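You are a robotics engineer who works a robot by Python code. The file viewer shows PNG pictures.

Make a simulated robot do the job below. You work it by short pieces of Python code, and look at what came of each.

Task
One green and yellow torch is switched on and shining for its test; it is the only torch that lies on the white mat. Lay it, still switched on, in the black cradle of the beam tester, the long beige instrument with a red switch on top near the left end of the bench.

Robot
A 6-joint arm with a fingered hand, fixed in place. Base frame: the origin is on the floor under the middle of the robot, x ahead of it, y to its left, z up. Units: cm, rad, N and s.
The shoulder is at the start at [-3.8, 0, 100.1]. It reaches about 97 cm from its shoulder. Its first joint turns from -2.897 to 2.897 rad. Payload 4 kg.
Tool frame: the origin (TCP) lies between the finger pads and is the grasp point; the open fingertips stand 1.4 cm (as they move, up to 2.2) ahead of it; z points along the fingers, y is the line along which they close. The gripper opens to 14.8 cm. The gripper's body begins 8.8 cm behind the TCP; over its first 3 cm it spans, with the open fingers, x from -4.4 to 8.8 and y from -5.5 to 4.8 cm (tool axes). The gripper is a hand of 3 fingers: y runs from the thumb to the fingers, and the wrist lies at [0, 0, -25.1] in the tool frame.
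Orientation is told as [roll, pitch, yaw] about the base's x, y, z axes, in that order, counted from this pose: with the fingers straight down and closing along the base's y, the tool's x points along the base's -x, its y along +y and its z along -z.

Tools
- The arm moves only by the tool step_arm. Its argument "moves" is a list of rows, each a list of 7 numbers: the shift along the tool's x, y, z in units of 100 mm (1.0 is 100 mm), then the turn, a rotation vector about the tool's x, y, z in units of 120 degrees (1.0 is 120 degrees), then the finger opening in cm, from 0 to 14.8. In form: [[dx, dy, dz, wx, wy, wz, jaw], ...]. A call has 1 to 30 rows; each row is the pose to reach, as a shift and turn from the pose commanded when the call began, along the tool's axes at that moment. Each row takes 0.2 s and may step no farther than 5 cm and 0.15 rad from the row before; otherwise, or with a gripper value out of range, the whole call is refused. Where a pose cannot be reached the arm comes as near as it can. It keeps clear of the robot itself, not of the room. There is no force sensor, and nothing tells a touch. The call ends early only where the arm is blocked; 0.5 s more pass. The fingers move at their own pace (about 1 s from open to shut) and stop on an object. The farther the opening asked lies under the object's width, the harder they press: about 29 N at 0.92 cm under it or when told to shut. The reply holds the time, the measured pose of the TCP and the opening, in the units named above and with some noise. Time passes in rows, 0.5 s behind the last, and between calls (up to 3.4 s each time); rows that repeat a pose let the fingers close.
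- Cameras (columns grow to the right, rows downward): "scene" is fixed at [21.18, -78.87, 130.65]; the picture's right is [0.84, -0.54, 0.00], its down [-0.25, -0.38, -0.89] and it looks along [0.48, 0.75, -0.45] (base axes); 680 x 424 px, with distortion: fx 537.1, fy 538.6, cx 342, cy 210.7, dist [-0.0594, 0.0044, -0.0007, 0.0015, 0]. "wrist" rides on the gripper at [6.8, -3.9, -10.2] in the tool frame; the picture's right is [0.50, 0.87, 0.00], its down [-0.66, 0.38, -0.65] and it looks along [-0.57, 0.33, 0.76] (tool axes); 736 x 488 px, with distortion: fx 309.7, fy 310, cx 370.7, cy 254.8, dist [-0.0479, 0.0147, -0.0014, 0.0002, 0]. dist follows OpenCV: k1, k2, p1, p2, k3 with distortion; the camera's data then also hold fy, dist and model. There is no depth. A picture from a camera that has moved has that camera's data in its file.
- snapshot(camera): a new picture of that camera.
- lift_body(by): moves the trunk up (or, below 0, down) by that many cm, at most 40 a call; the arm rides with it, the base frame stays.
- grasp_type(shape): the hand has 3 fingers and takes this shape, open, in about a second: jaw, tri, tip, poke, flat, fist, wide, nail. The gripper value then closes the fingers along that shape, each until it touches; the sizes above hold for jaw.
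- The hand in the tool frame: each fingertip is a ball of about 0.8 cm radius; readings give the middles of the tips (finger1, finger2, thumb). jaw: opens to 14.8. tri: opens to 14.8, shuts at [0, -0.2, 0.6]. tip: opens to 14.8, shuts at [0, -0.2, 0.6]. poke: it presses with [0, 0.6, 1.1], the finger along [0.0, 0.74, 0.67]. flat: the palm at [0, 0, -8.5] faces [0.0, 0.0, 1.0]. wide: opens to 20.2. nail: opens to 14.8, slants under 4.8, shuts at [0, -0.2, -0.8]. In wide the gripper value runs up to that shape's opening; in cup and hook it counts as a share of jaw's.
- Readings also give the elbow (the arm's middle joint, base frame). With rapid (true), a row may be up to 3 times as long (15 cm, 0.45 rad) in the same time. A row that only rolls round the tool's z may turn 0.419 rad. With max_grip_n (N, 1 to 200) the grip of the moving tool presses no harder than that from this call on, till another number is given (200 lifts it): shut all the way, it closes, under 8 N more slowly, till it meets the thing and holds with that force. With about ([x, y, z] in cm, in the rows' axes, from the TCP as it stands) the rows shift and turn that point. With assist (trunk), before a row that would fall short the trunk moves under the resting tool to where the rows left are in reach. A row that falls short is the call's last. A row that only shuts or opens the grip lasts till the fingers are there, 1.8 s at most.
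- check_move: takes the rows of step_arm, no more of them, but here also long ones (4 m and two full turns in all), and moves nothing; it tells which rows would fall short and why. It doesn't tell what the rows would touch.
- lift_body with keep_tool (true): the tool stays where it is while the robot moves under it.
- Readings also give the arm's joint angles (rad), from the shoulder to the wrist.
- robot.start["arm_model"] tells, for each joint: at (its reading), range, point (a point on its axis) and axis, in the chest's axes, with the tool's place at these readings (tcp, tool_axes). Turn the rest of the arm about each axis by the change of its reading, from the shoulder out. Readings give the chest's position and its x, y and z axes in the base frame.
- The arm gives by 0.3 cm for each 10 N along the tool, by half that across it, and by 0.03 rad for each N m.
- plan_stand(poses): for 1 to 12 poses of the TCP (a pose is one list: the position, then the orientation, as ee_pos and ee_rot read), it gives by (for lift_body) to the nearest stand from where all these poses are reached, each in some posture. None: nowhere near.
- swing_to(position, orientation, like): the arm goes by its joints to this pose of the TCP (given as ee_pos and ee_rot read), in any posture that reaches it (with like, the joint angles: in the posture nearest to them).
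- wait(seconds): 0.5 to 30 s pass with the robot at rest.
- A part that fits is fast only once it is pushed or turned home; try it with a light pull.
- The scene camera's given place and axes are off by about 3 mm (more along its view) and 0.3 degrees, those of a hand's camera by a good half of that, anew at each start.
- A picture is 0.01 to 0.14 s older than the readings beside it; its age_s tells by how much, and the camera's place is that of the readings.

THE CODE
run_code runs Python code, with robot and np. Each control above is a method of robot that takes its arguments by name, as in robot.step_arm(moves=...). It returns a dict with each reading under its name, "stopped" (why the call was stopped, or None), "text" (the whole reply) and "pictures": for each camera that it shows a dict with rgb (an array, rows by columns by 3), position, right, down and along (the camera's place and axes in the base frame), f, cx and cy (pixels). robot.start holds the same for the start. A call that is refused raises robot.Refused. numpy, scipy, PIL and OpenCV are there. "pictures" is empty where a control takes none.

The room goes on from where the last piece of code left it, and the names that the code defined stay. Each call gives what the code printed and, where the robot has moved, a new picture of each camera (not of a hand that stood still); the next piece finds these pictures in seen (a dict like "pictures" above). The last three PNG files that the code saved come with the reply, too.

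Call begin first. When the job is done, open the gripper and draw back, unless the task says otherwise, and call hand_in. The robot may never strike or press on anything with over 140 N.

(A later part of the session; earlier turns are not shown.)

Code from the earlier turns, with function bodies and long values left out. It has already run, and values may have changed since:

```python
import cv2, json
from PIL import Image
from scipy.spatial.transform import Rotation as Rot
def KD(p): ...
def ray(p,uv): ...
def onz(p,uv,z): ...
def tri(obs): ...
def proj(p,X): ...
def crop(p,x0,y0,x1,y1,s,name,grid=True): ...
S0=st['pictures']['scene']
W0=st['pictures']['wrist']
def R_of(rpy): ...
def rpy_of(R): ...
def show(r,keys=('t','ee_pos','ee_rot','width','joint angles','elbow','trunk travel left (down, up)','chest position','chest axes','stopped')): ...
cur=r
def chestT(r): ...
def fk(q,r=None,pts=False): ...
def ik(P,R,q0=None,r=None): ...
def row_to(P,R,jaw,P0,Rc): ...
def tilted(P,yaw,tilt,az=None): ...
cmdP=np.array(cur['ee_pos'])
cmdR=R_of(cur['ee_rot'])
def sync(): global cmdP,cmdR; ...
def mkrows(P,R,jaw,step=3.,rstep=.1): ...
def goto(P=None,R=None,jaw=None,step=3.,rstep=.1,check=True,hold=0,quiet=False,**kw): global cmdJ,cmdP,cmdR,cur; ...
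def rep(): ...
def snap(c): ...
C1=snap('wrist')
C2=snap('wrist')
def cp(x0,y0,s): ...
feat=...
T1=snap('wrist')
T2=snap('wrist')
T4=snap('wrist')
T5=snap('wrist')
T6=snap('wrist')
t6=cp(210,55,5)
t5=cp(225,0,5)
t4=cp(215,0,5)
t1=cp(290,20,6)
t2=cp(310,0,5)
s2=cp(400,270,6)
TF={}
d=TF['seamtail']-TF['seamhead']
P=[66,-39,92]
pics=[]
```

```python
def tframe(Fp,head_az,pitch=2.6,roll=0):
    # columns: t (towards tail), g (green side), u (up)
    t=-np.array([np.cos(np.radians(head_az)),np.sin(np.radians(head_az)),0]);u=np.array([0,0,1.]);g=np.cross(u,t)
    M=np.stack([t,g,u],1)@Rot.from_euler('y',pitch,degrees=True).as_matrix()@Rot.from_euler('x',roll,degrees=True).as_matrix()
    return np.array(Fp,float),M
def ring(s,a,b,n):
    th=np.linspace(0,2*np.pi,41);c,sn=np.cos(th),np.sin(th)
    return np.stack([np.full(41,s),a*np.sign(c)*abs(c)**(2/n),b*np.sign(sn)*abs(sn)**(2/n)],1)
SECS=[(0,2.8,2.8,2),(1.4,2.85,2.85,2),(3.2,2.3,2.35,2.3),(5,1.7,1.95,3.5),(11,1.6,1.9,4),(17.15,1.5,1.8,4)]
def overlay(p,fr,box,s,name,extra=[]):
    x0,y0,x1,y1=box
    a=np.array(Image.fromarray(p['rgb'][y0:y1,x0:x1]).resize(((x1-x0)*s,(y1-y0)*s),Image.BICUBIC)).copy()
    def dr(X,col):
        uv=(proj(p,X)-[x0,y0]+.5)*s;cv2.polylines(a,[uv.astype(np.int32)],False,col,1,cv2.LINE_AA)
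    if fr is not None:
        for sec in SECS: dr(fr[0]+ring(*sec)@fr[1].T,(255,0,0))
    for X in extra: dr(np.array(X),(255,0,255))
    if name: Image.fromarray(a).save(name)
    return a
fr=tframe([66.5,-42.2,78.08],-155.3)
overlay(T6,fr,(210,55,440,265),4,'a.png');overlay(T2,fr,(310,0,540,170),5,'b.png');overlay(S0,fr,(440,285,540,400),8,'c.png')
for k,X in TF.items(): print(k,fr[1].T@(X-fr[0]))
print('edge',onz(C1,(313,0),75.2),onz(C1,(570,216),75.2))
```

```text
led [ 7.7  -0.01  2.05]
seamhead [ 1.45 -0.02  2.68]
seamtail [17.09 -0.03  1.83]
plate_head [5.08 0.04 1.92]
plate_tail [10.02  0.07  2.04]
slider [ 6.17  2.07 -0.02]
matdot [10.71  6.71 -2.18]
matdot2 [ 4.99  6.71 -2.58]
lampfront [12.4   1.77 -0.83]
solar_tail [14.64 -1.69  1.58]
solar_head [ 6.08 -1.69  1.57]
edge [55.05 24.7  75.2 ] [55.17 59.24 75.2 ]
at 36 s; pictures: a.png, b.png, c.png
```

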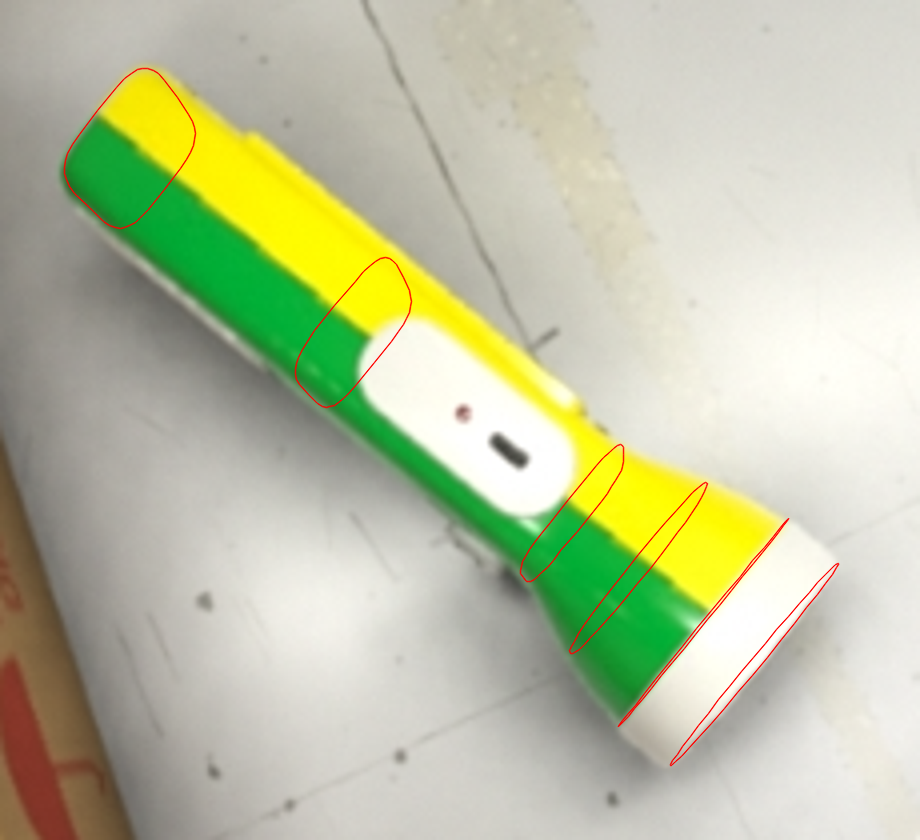

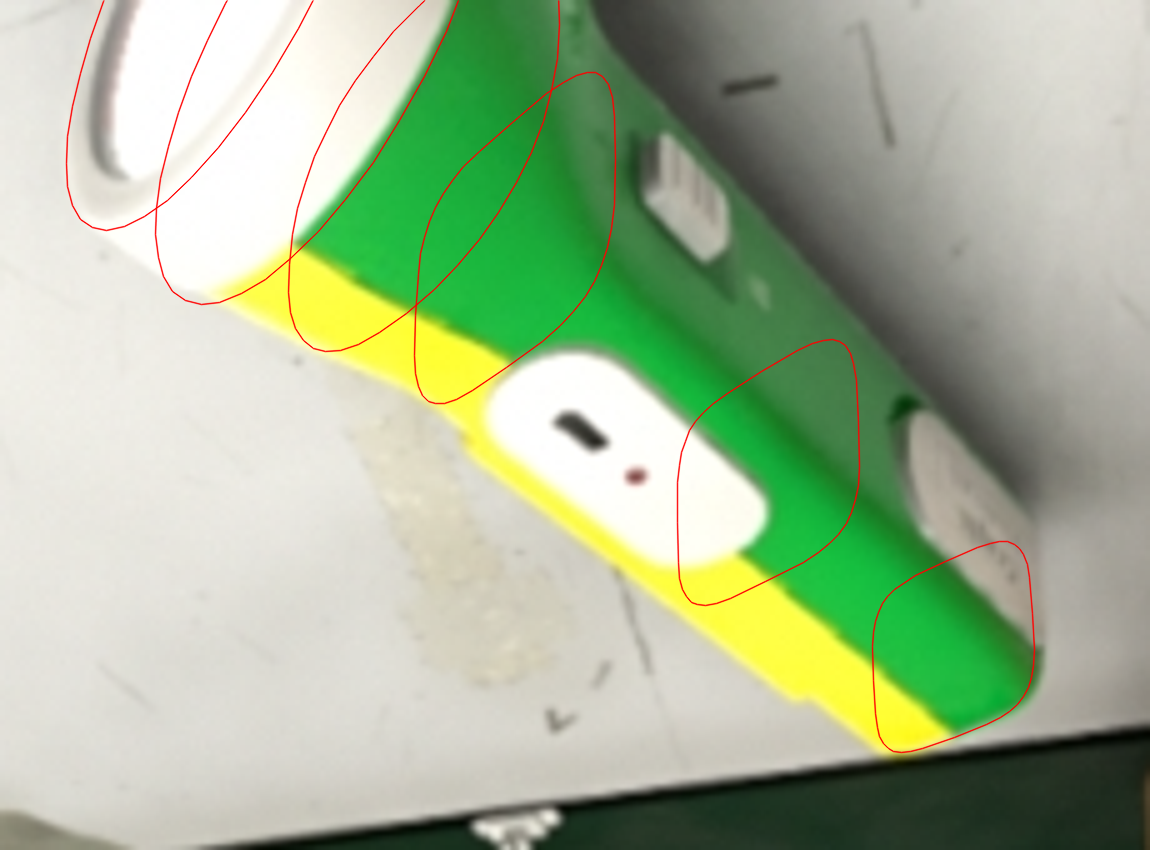

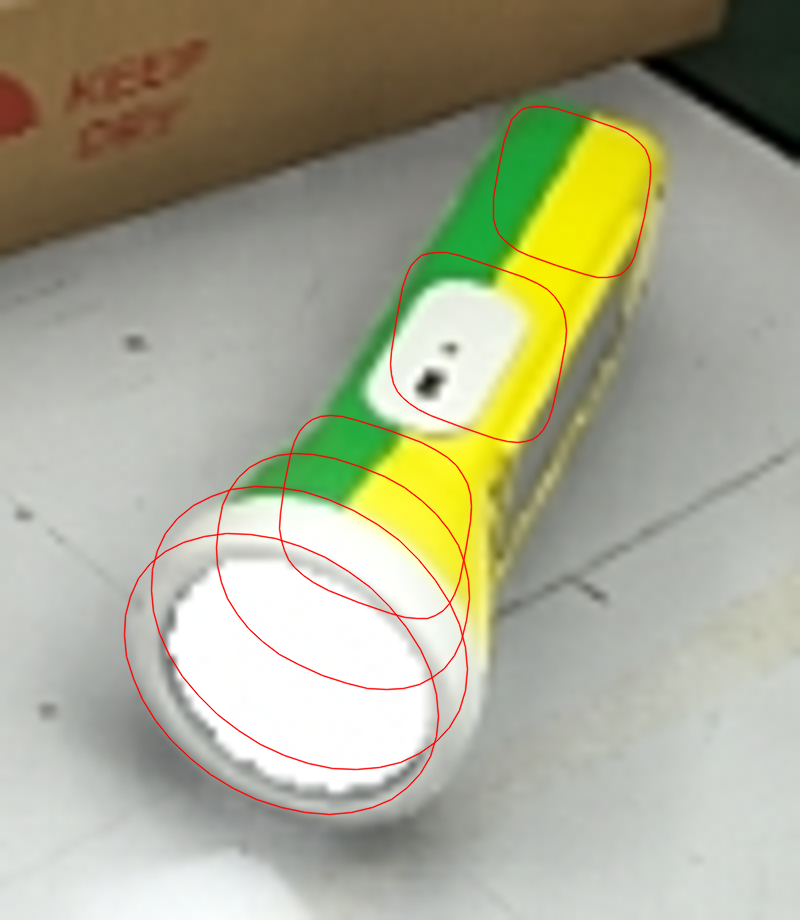

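```python
def tool_from(a,d,which):
    # a: approach, d: wanted direction of the given tool-frame vector 'which' (in the xy plane)
    a=np.array(a,float);a/=np.linalg.norm(a);d=np.array(d,float);d=d-a*(d@a);d/=np.linalg.norm(d)
    w=np.array(which,float);w/=np.linalg.norm(w);z=np.array([0,0,1.])
    return np.stack([d,np.cross(a,d),a],1)@np.stack([w,np.cross(z,w),z],1).T
def tips(P,R,op):
    rho=op/2+.8
    return np.array(P)+np.array([[.866*rho,.5*rho,.6],[-.866*rho,.5*rho,.6],[0,-rho,.6]])@R.T
th=np.array([np.cos(np.radians(24.7)),np.sin(np.radians(24.7)),0]);nh=np.array([th[1],-th[0],0])
p_,r_=np.radians(10),np.radians(26)
aB=th*np.sin(p_)+np.cos(p_)*(nh*np.sin(r_)-np.array([0,0,1])*np.cos(r_))
RB=tool_from(aB,-th,[-.866,.5,0])
CB=fr[0]+fr[1]@np.array([2.5,0,-0.15]);PB=CB-.6*aB
for op in (8,5.2): 
    T=tips(PB,RB,op);print(op,T,(T-fr[0])@fr[1])
print(PB,ik(PB,RB),np.linalg.norm(PB-25.1*aB-fk(cur['joint angles'],pts=True)[2][1]))
for d in (4,8,12): print(ik(PB-aB*d,RB), ik(PB+[0,0,d],RB))
goto(PB-aB*10,RB,jaw=8)
G0=snap('wrist')
```

```text
8 [[ 72.39 -43.4   80.01]
 [ 64.62 -43.47  77.07]
 [ 69.27 -36.61  76.37]] [[ 4.76 -3.55  2.15]
 [-2.19 -0.37 -1.11]
 [ 4.93  3.92 -1.49]]
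5.2 [[ 71.34 -42.75  79.37]
 [ 65.83 -42.79  77.29]
 [ 69.12 -37.94  76.79]] [[ 4.1  -2.52  1.48]
 [-0.82 -0.26 -0.83]
 [ 4.22  2.78 -1.1 ]]
[ 68.56 -40.97  78.35] (array([ 0.53,  0.86,  0.  ,  0.59, -0.  ,  1.01,  1.13]), np.float64(2.1501178662592177e-11)) 71.10755208227542
(array([ 0.53,  0.75,  0.  ,  0.71, -0.  ,  1.  ,  1.13]), np.float64(6.522596397166357e-14)) (array([0.54, 0.9 , 0.  , 0.41, 0.01, 1.15, 1.13]), np.float64(1.6682276678554649e-12))
(array([ 0.53,  0.66,  0.  ,  0.78, -0.  ,  1.02,  1.13]), np.float64(2.446224920424532e-11)) (array([0.55, 0.94, 0.  , 0.21, 0.01, 1.29, 1.12]), np.float64(0.5602433326983932))
(array([ 0.53,  0.58,  0.  ,  0.82, -0.  ,  1.05,  1.13]), np.float64(4.1396024938764874e-12)) (array([0.56, 0.89, 0.  , 0.21, 0.02, 1.32, 1.11]), np.float64(1.508743814800496))
t 37.0 pos [65.09, -37.83, 87.12] err [-0.09 -0.06 -0.08] rerr [-0.   0.1 -0.4] w 7.95 q [0.532, 0.628, 0.0, 0.791, -0.005, 1.044, 1.14] tips [[4.09, 2.43, 0.64], [-4.18, 2.38, 0.55], [0.0, -4.8, 0.66]] trunk [-1.0, 30.7]
at 37 s; pictures: scene, wrist
```

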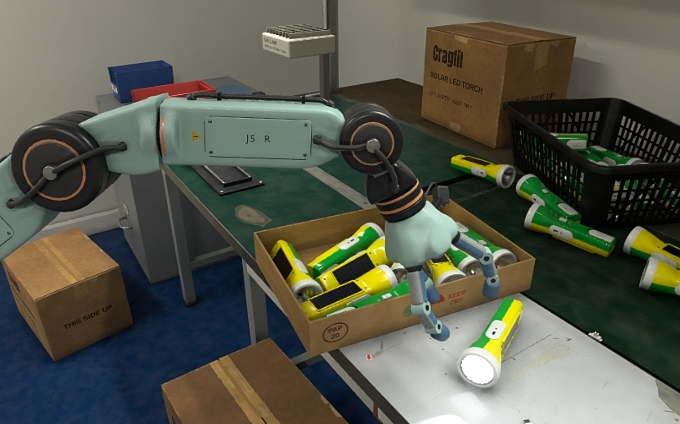

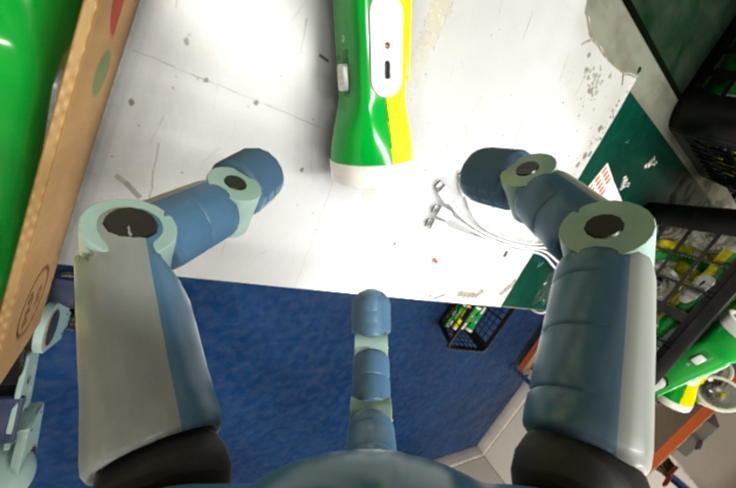

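```python
goto(PB-aB*3,RB,step=2)
G1=snap('wrist')
goto(PB+[0,0,0.15],RB,step=1)
G2=snap('wrist');GS=snap('scene')
crop(GS,400,230,560,400,6,'a.png')
Image.fromarray(G1['rgb']).save('b.png')
```

```text
t 38.3 pos [67.56, -40.05, 81.07] err [ 0.01 -0.04  0.07] rerr [-0.1  0.4 -0.3] w 7.95 q [0.531, 0.796, 0.0, 0.651, -0.005, 1.018, 1.14] tips [[4.09, 2.43, 0.64], [-4.18, 2.38, 0.55], [0.0, -4.8, 0.66]] trunk [-1.0, 30.7]
t 39.4 pos [68.52, -41.05, 78.3] err [-0.04 -0.08 -0.2 ] rerr [-0.1  0.4 -0.3] w 7.95 q [0.532, 0.881, 0.0, 0.557, -0.005, 1.025, 1.138] tips [[4.09, 2.43, 0.64], [-4.18, 2.38, 0.55], [0.0, -4.8, 0.66]] trunk [-1.0, 30.7]
at 39 s; pictures: scene, wrist, a.png, b.png
```

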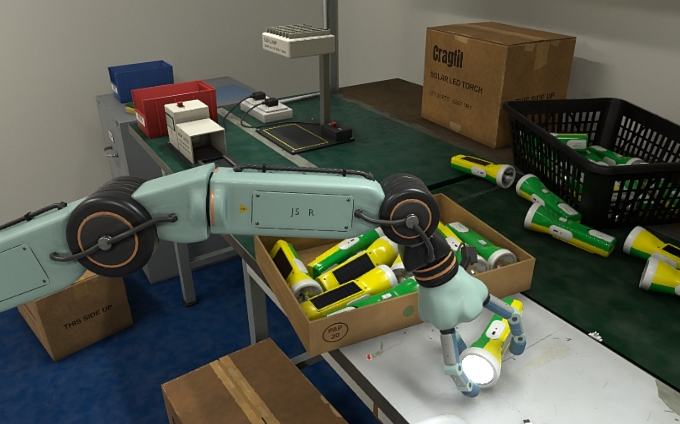

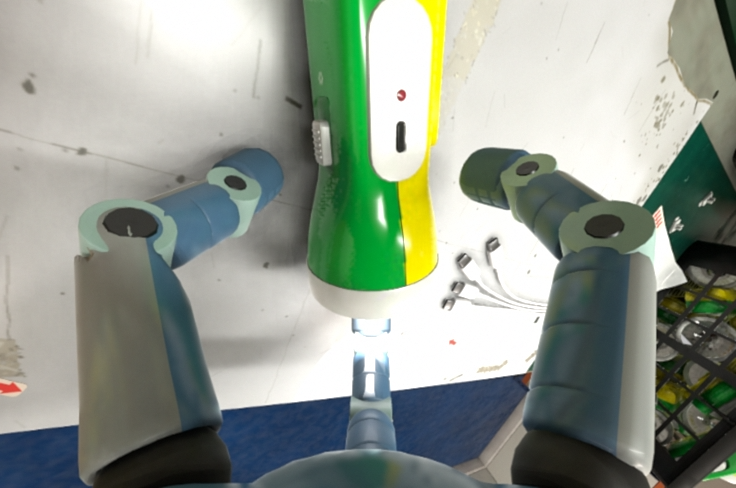

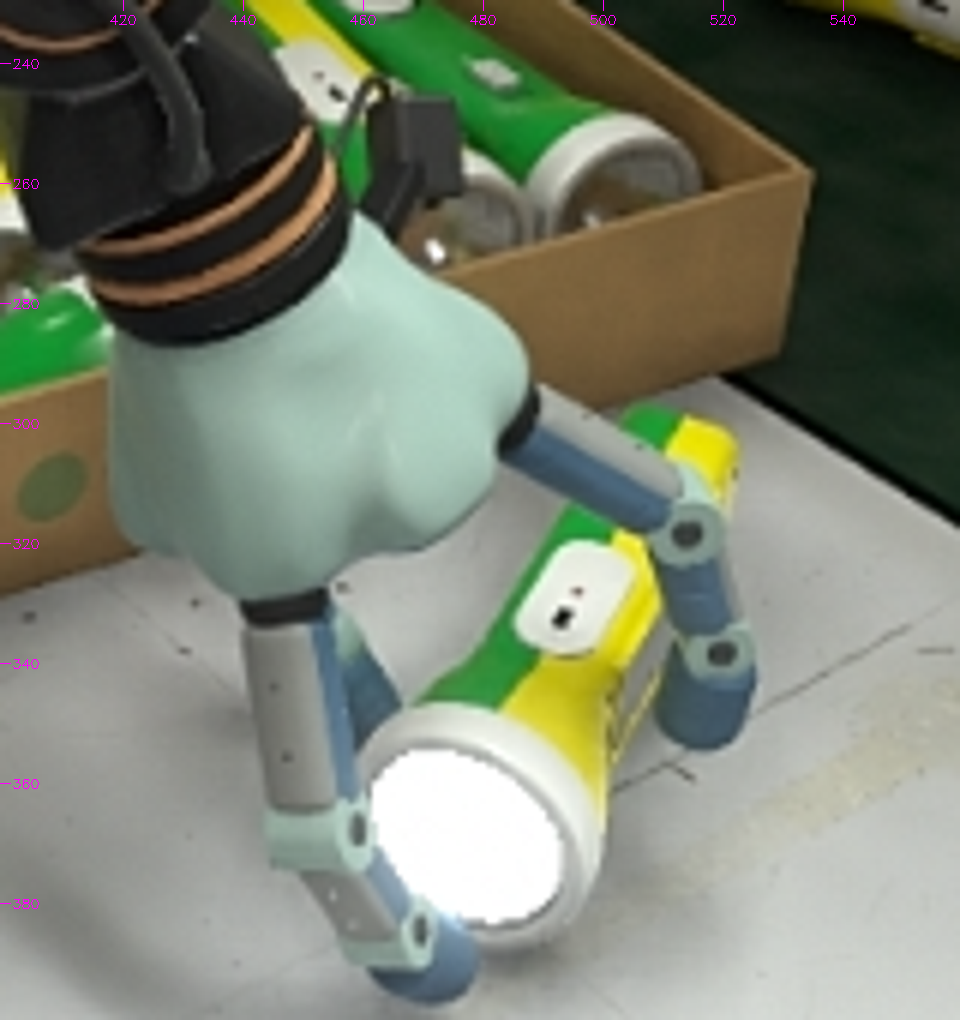

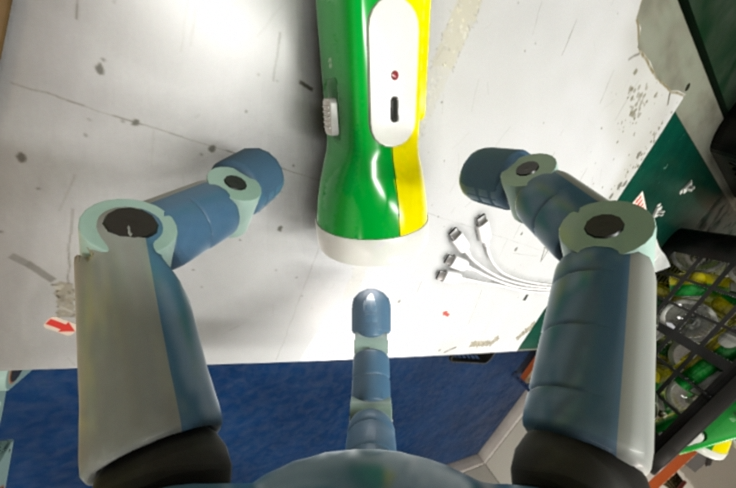

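```python
goto(PB+[0,0,0.15]-0.2*th,RB,step=1)
goto(jaw=6.2,hold=1,max_grip_n=18)
```

```text
t 40.0 pos [68.39, -41.12, 78.38] err [ 0.01 -0.07 -0.12] rerr [-0.2  0.1 -0.4] w 7.95 q [0.534, 0.871, 0.0, 0.574, -0.003, 1.016, 1.136] tips [[4.09, 2.43, 0.64], [-4.18, 2.38, 0.55], [0.0, -4.8, 0.66]] trunk [-1.0, 30.7]
t 41.3 pos [68.38, -41.26, 78.45] err [ 0.   -0.21 -0.05] rerr [-0.2  0.1 -0.4] w 6.13 q [0.534, 0.873, 0.0, 0.574, -0.003, 1.018, 1.136] tips [[3.33, 2.04, 0.59], [-3.36, 1.91, 0.58], [-0.01, -3.94, 0.64]] trunk [-1.0, 30.7]
at 41 s; pictures: scene, wrist
```

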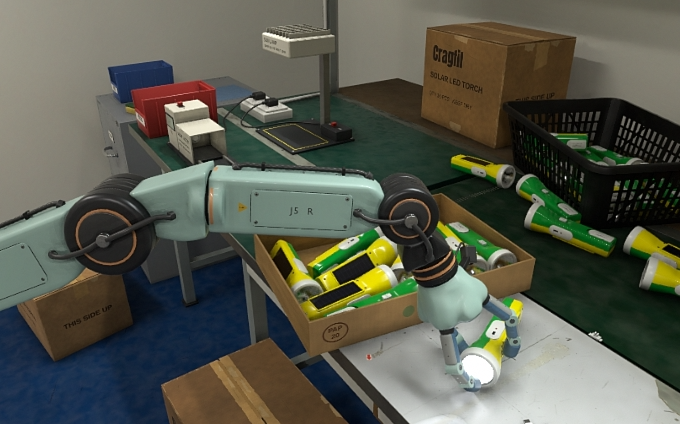

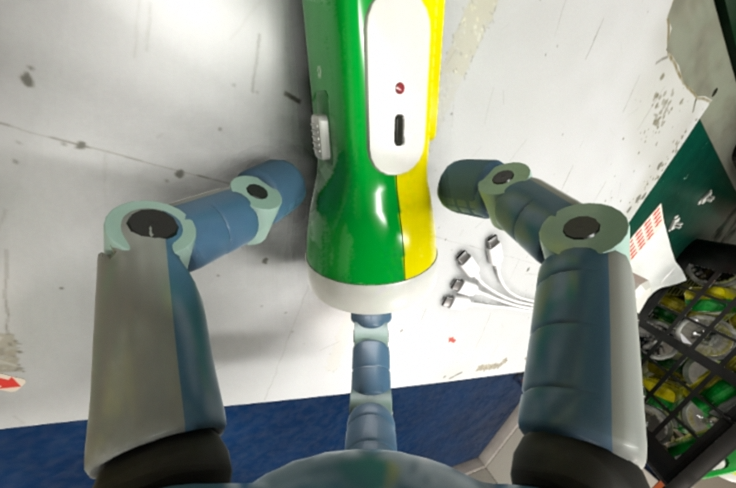

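```python
goto(jaw=3.0,hold=3,max_grip_n=18)
```

```text
t 42.7 pos [68.37, -41.27, 78.41] err [-0.01 -0.22 -0.09] rerr [-0.2  0.2 -0.3] w 4.65 q [0.534, 0.873, 0.0, 0.572, -0.003, 1.018, 1.136] tips [[2.64, 1.58, 0.52], [-2.52, 1.44, 0.49], [0.01, -2.95, 0.6]] trunk [-1.0, 30.7]
at 43 s; pictures: scene, wrist
```

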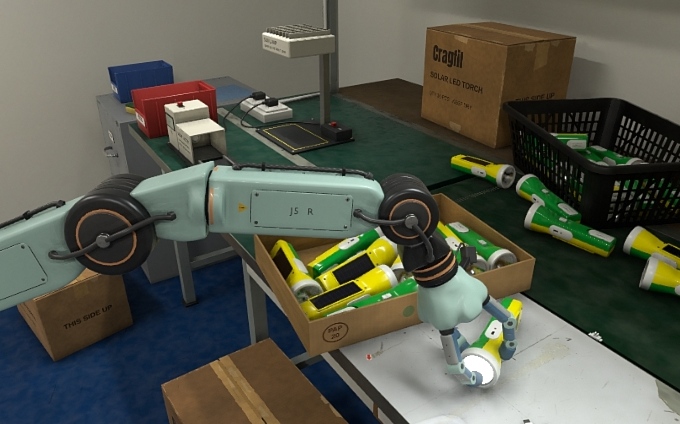

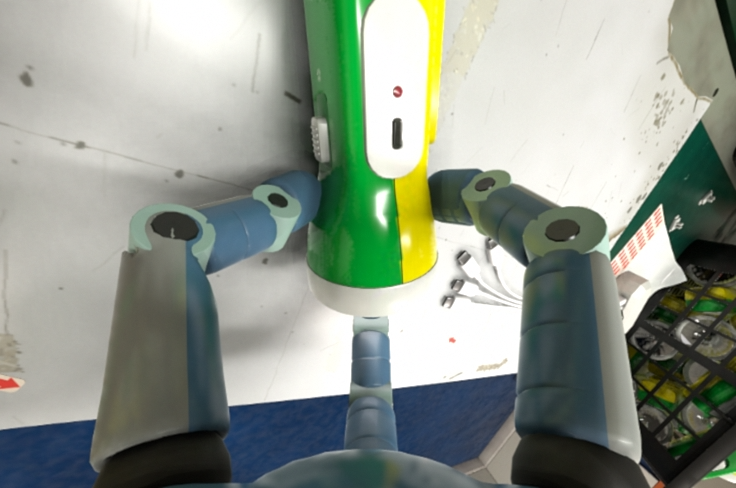

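```python
Pg=cmdP.copy();Rg=cmdR.copy();G3=seen['wrist']
goto(Pg+[-1.3,0.2,3],step=.7)
G4=snap('wrist')
crop(snap('scene'),400,230,560,400,6,'a.png')
```

```text
t 44.1 pos [67.06, -40.77, 81.44] err [-0.02  0.08 -0.06] rerr [-0.2  0.2 -0.2] w 4.65 q [0.546, 0.787, 0.0, 0.656, 0.003, 1.019, 1.122] tips [[2.64, 1.58, 0.52], [-2.52, 1.44, 0.49], [0.01, -2.95, 0.6]] trunk [-1.0, 30.7]
at 44 s; pictures: scene, wrist, a.png
```

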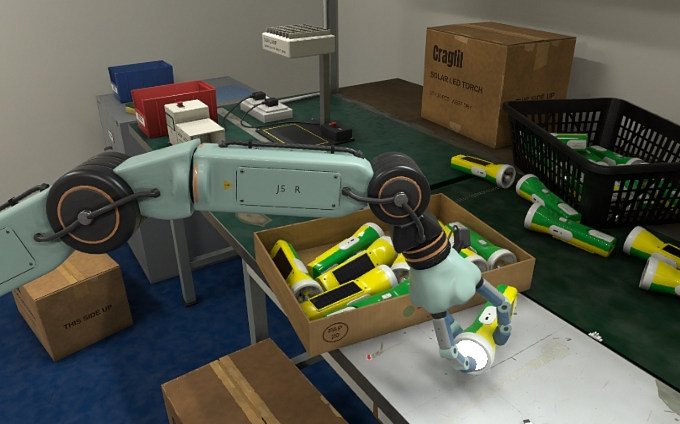

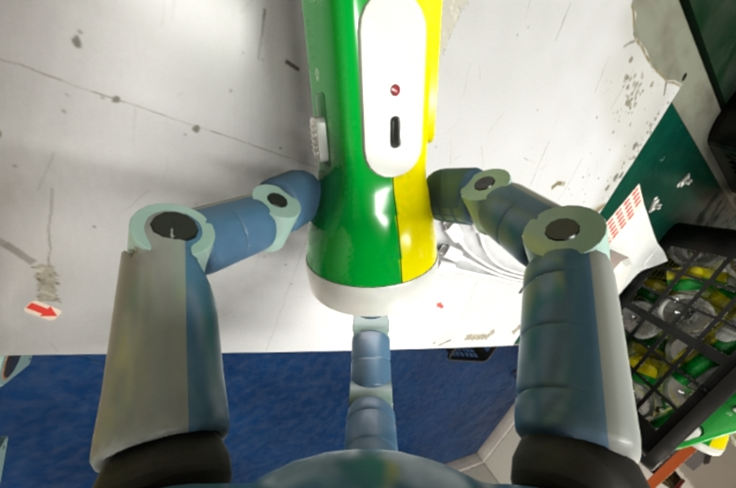

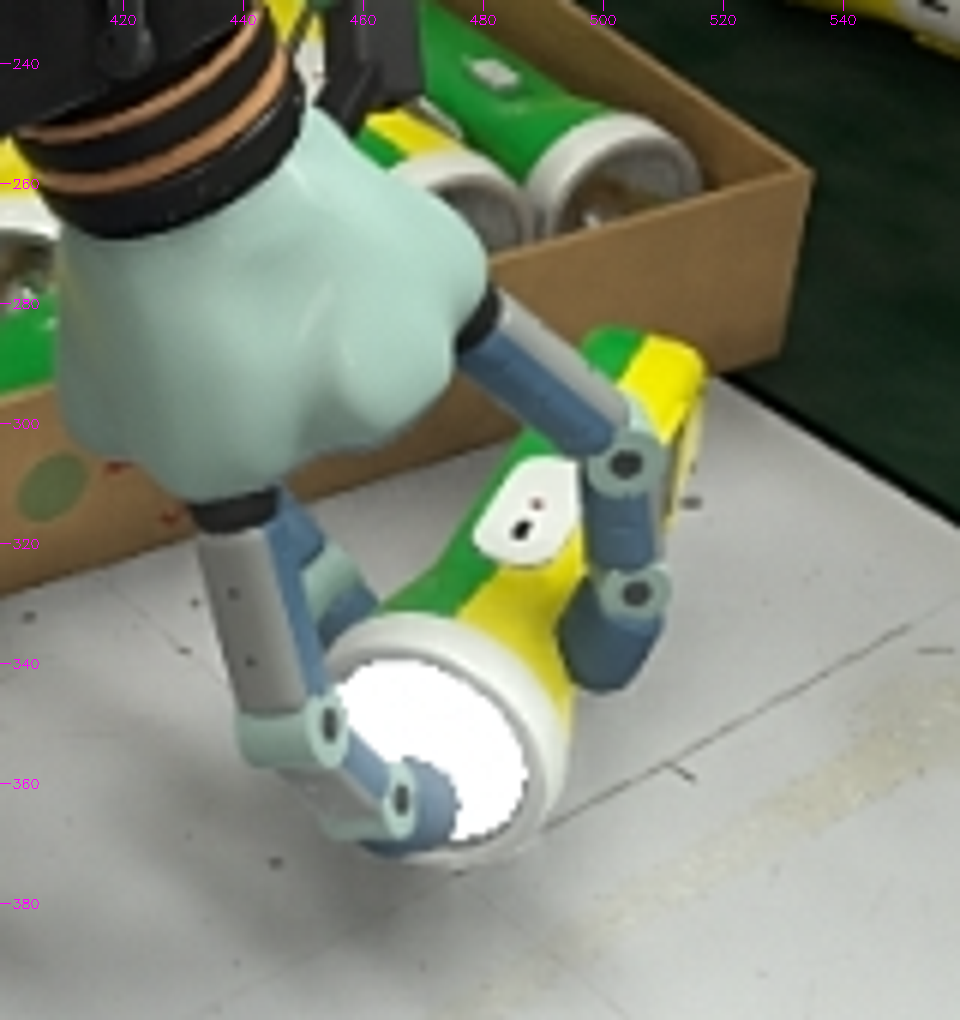

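```python
def Rz(d): return Rot.from_euler('z',d,degrees=True).as_matrix()
goto([62,-38,90],Rg,step=1.5)
goto([58,-33,95],Rz(3)@Rg,step=1.5)
goto([62,-10,95],Rz(40)@Rg,step=2,rstep=.06)
goto([62,14,93],Rz(85)@Rg,step=2,rstep=.06)
goto([66,16.5,85],Rz(110.3)@Rg,step=1.5,rstep=.06)
H1=snap('wrist')
print('stain tip',tri([(C1,(160,12)),(W0,(388,220.5)),(S0,(272,220.7))]))
```

```text
t 45.9 pos [61.98, -38.22, 89.65] err [-0.02 -0.22 -0.35] rerr [ 0.1 -0.  -0.2] w 4.64 q [0.572, 0.52, 0.0, 0.927, 0.031, 1.014, 1.089] tips [[2.7, 1.5, 0.58], [-2.56, 1.55, 0.45], [0.01, -2.95, 0.6]] trunk [-1.0, 30.7]
t 47.6 pos [58.0, -32.95, 94.92] err [ 0.    0.05 -0.08] rerr [-0.1  0.  -0.2] w 4.65 q [0.552, 0.295, 0.0, 1.157, 0.038, 1.002, 1.054] tips [[2.7, 1.5, 0.58], [-2.38, 1.41, 0.54], [0.01, -2.95, 0.6]] trunk [-1.0, 30.7]
t 50.5 pos [62.03, -10.04, 94.65] err [ 0.03 -0.04 -0.35] rerr [ 0.1  0.1 -0. ] w 4.77 q [0.215, 0.15, 0.0, 1.346, 0.147, 0.929, 0.67] tips [[2.7, 1.5, 0.58], [-2.38, 1.41, 0.54], [-0.01, -3.09, 0.45]] trunk [-1.0, 30.7]
t 53.8 pos [61.91, 14.09, 93.09] err [-0.09  0.09  0.09] rerr [-0.  -0.1 -0. ] w 4.75 q [-0.138, 0.22, 0.0, 1.286, 0.276, 1.0, 0.161] tips [[2.7, 1.5, 0.58], [-2.38, 1.41, 0.54], [-0.01, -3.09, 0.45]] trunk [-1.0, 30.7]
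t 55.8 pos [65.92, 16.44, 84.81] err [-0.08 -0.06 -0.19] rerr [-0.1 -0.1 -0.4] w 4.75 q [-0.105, 0.51, 0.0, 1.028, 0.433, 1.15, -0.337] tips [[2.7, 1.5, 0.58], [-2.38, 1.41, 0.54], [-0.02, -2.98, 0.48]] trunk [-1.0, 30.7]
stain tip (array([62.86, 15.65, 75.39]), [0.66, 0.71, 1.37])
at 56 s; pictures: scene, wrist
```

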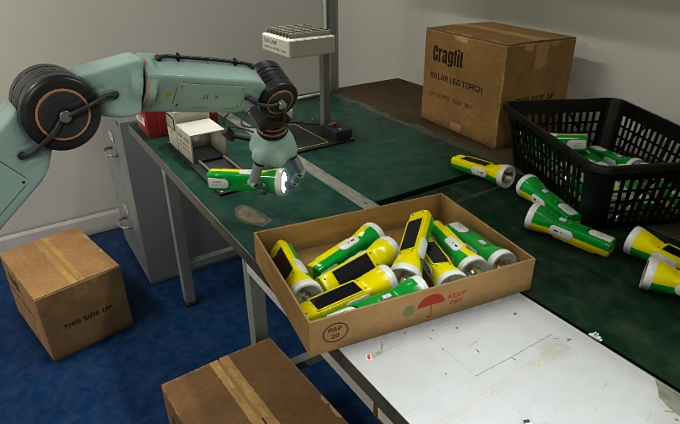

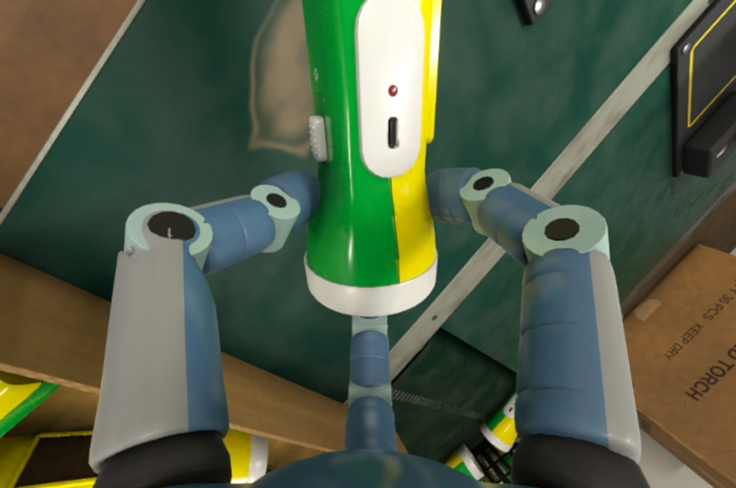

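```python
print('stain tip',tri([(C1,(160,12)),(H1,(249,148))]))
print('screw2',tri([(H1,(538,8)),(C2,feat['screw2'][0]),(C1,feat['screw2'][1])]))
Pd=np.array([68,17,Pg[2]]);Rd=Rz(110.3)@Rg
goto(Pd+[0,0,1.0],Rd,step=1)
H2=snap('wrist')
print('stain tip',onz(H2,(200,100),75.2))
crop(snap('scene'),190,140,340,250,8,'a.png')
```

```text
stain tip (array([62.22, 15.65, 75.08]), [0.08, 0.08])
screw2 (array([71.15, 35.68, 75.93]), [0.11, 0.08, 0.06])
t 57.5 pos [67.88, 17.03, 79.48] err [-0.12  0.03 -0.02] rerr [-0.1 -0.1 -0.4] w 4.75 q [-0.106, 0.606, 0.0, 1.004, 0.447, 1.084, -0.368] tips [[2.7, 1.5, 0.58], [-2.64, 1.41, 0.51], [-0.02, -2.98, 0.48]] trunk [-1.0, 30.7]
stain tip [60.52 16.88 75.2 ]
at 57 s; pictures: scene, wrist, a.png
```

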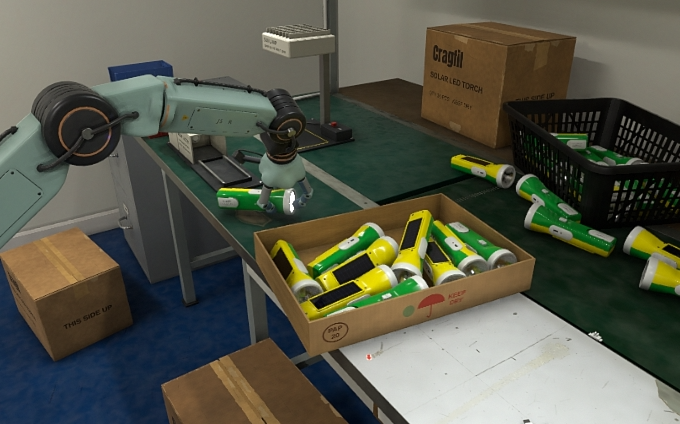

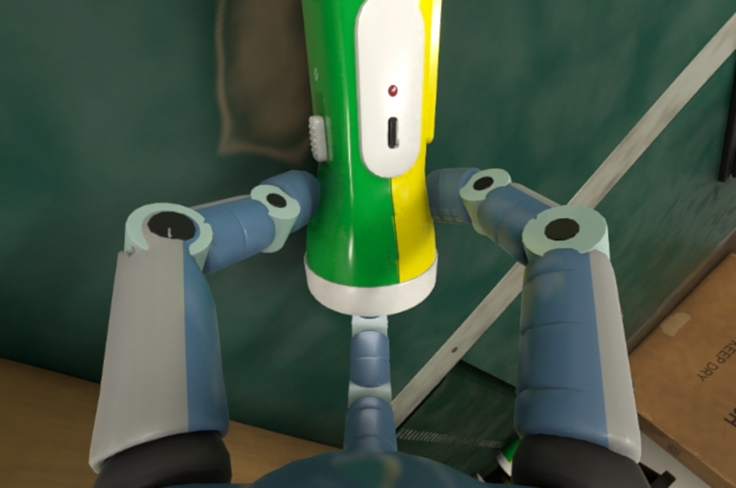

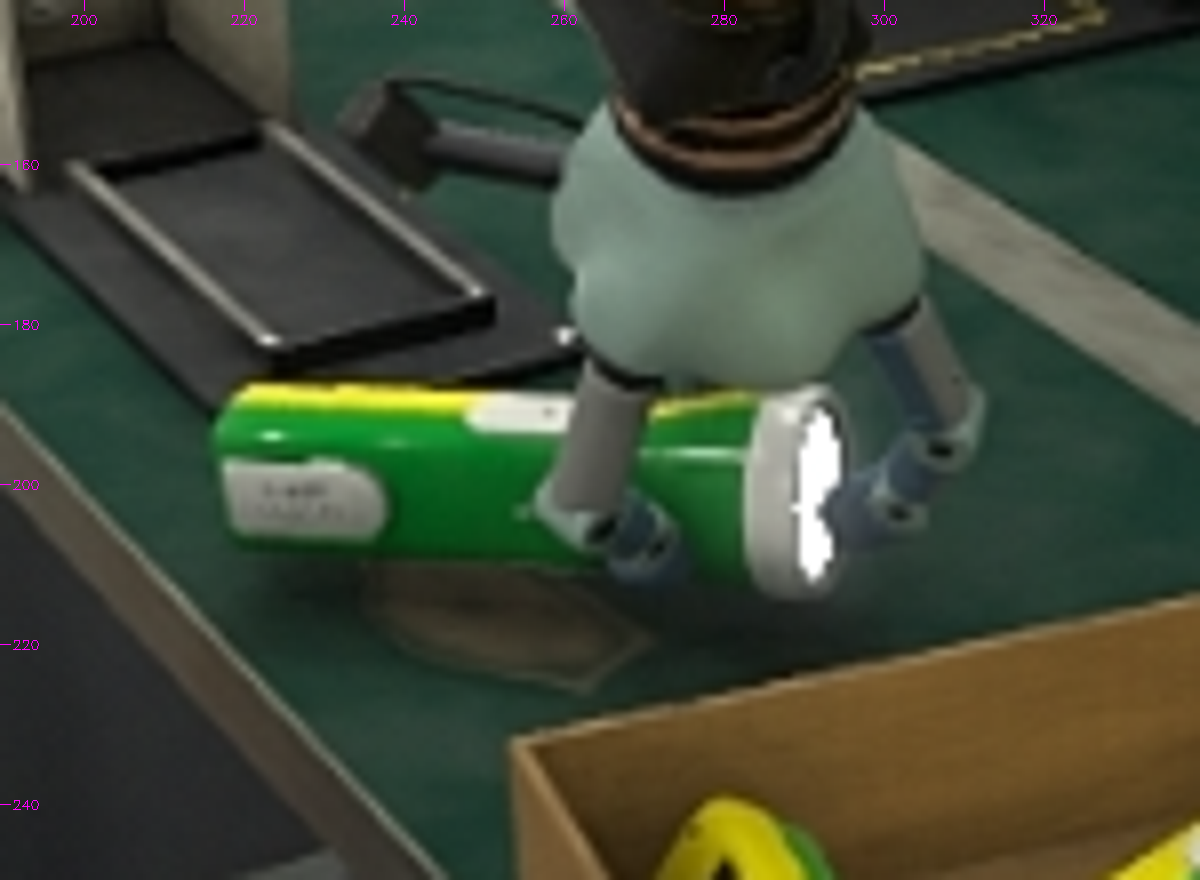

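```python
goto([68,17,78.2],Rd,step=.4,hold=1)
H3=snap('wrist')
goto(jaw=5.6,hold=1)
goto(jaw=7.6,hold=1)
H4=snap('wrist')
goto(cmdP-Rd[:,2]*11,Rd,step=1.5)
H5=snap('wrist')
Image.fromarray(np.hstack([H3['rgb'],H4['rgb']])).save('a.png')
```

```text
t 58.6 pos [68.11, 16.9, 78.36] err [ 0.11 -0.1   0.16] rerr [-0.  -0.2 -0.4] w 4.75 q [-0.105, 0.62, 0.0, 1.012, 0.456, 1.061, -0.382] tips [[2.7, 1.5, 0.58], [-2.46, 1.41, 0.49], [-0.02, -2.98, 0.48]] trunk [-1.0, 30.7]
t 59.6 pos [68.07, 16.99, 78.11] err [ 0.07 -0.01 -0.09] rerr [ 0.1  0.  -0.4] w 5.49 q [-0.105, 0.623, 0.0, 1.014, 0.456, 1.059, -0.382] tips [[2.95, 1.81, 0.58], [-2.75, 1.64, 0.51], [0.01, -3.39, 0.55]] trunk [-1.0, 30.7]
t 60.6 pos [68.06, 16.97, 78.12] err [ 0.06 -0.03 -0.08] rerr [ 0.1  0.  -0.4] w 7.58 q [-0.105, 0.623, 0.0, 1.014, 0.456, 1.061, -0.382] tips [[4.17, 2.31, 0.6], [-3.83, 2.37, 0.55], [0.04, -4.67, 0.54]] trunk [-1.0, 30.7]
t 62.6 pos [66.08, 12.04, 87.88] err [ 0.09 -0.25 -0.06] rerr [ 0.1  0.  -0.4] w 7.55 q [-0.024, 0.492, 0.0, 0.965, 0.456, 1.255, -0.377] tips [[4.17, 2.31, 0.6], [-3.83, 2.37, 0.55], [0.04, -4.67, 0.54]] trunk [-1.0, 30.7]
at 63 s; pictures: scene, wrist, a.png
```

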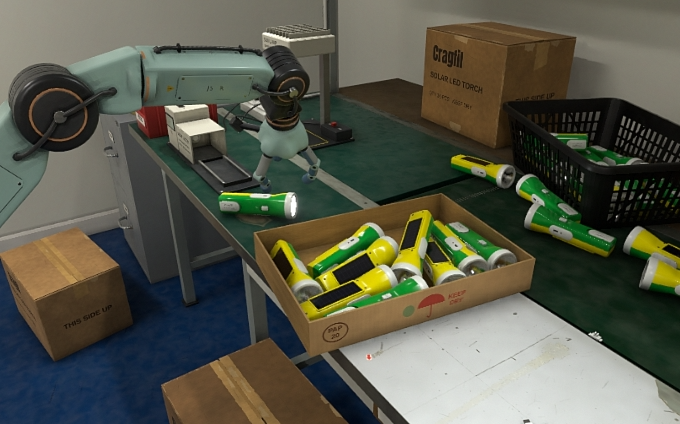

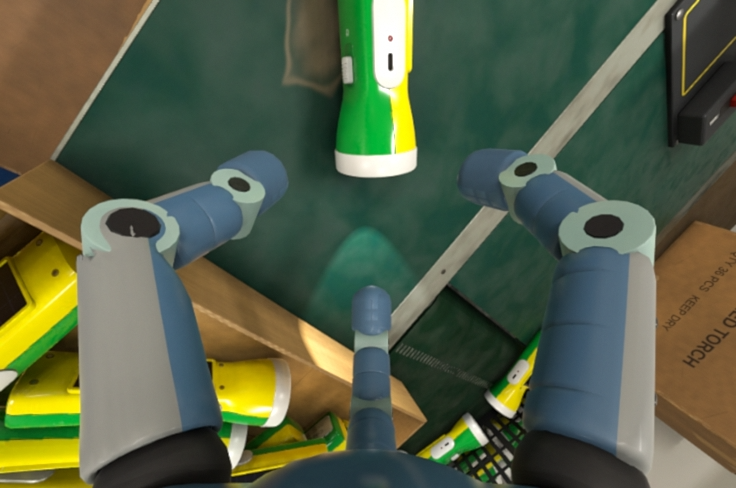

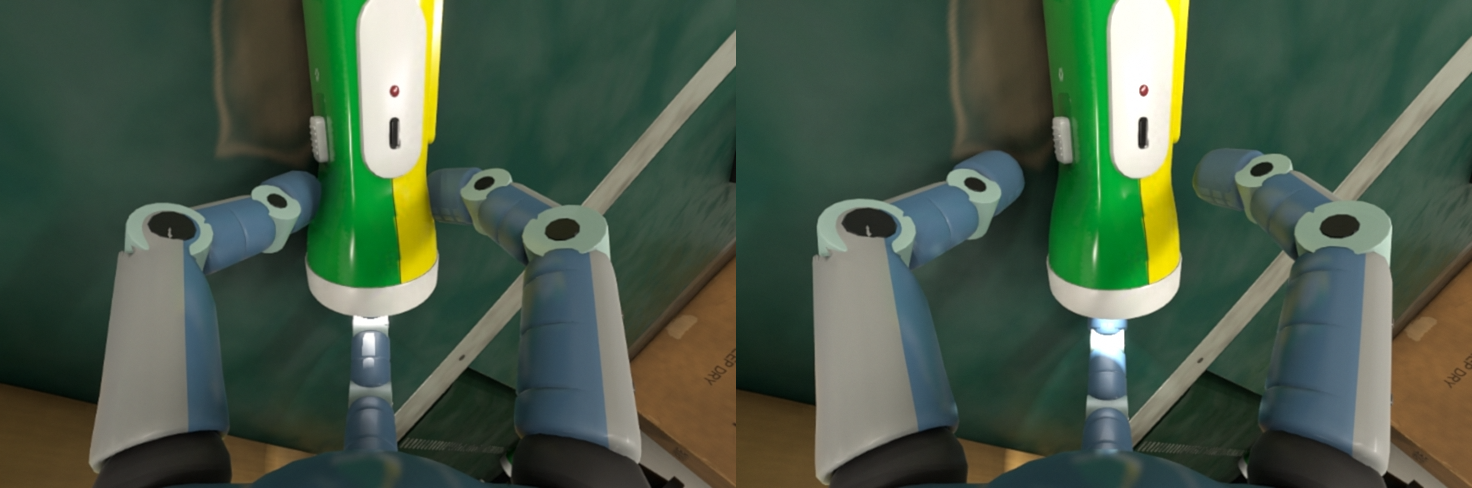

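```python
def place_R(p,r):
    p,r=np.radians([p,r]);a=np.array([np.cos(p)*np.sin(r),np.sin(p),-np.cos(p)*np.cos(r)])
    return tool_from(a,[0,1,0],[1,0,0])
RP=place_R(15,22)
goto([60,30,90],RP,jaw=14.8)
goto([63,47,90],place_R(22,28))
K1=snap('wrist')
P=[64,45,89]
goto(P,tilted(P,-2.3,34),rstep=.14)
K2=snap('wrist')
goto(P,tilted(P,-3.1,34),rstep=.14)
K3=snap('wrist')
Image.fromarray(K1['rgb']).save('a.png');Image.fromarray(K2['rgb']).save('b.png')
```

```text
t 64.5 pos [60.22, 29.85, 89.9] err [ 0.22 -0.15 -0.1 ] rerr [-0.2 -0.2  0. ] w 14.73 q [-0.485, 0.326, 0.0, 1.232, -0.052, 0.906, 0.417] tips [[7.21, 4.1, 0.61], [-7.07, 4.07, 0.63], [-0.08, -8.19, 0.53]] trunk [-1.0, 30.7]
t 66.1 pos [63.02, 46.88, 89.69] err [ 0.02 -0.12 -0.31] rerr [-0.1  0.1 -0.3] w 14.73 q [-0.686, 0.656, 0.0, 0.75, -0.136, 0.935, 0.576] tips [[7.21, 4.1, 0.61], [-7.07, 4.07, 0.63], [-0.08, -8.19, 0.53]] trunk [-1.0, 30.7]
t 67.8 pos [64.21, 44.83, 88.85] err [ 0.21 -0.17 -0.15] rerr [-0.1  0.2 -0.2] w 14.73 q [-0.674, 0.656, 0.0, 0.768, -0.201, 0.937, 1.417] tips [[7.21, 4.1, 0.61], [-7.07, 4.07, 0.63], [-0.08, -8.19, 0.53]] trunk [-1.0, 30.7]
t 69.5 pos [64.23, 44.84, 88.9] err [ 0.23 -0.16 -0.1 ] rerr [ 0.  -0.1  0. ] w 14.73 q [-0.672, 0.651, 0.0, 0.775, -0.199, 0.929, 2.211] tips [[7.21, 4.1, 0.61], [-7.07, 4.07, 0.63], [-0.08, -8.19, 0.53]] trunk [-1.0, 30.7]
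at 69 s; pictures: scene, wrist, a.png, b.png
```

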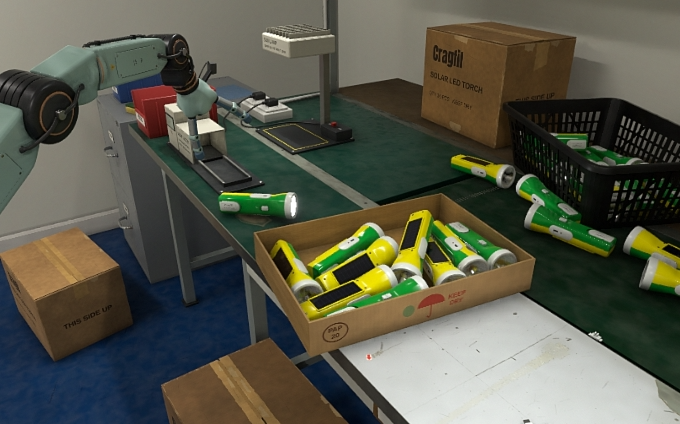

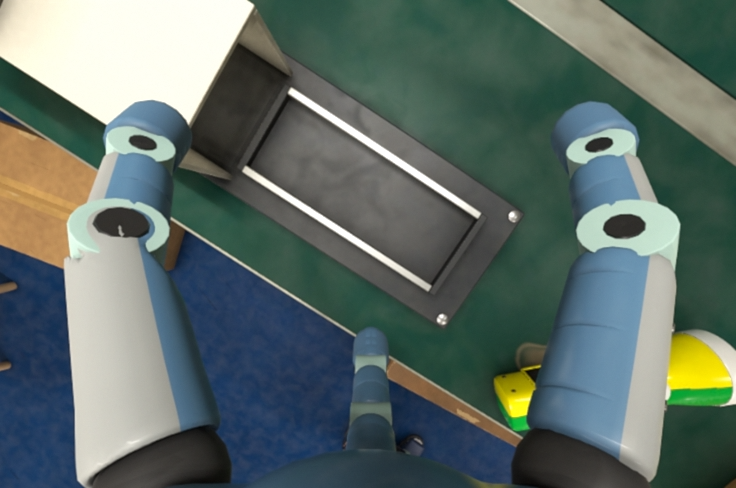

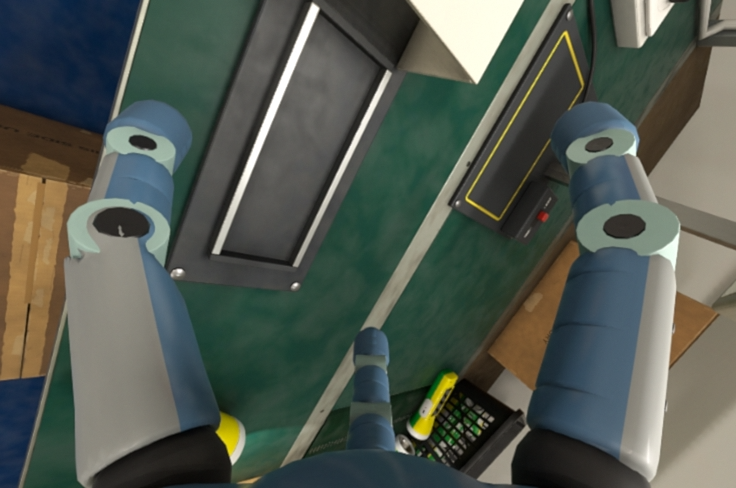

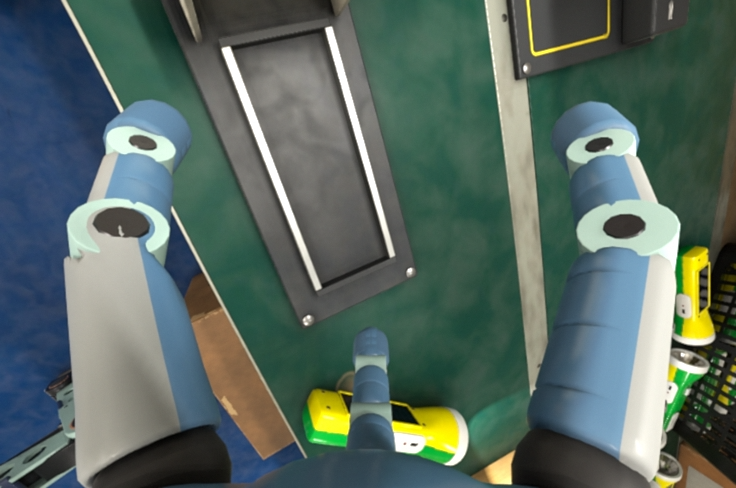

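```python
crop(K1,160,0,420,300,4,'a.png');crop(K2,200,0,430,335,4,'b.png');crop(K3,220,60,530,335,4,'c.png')
```

```text
at 69 s; pictures: a.png, b.png, c.png
```

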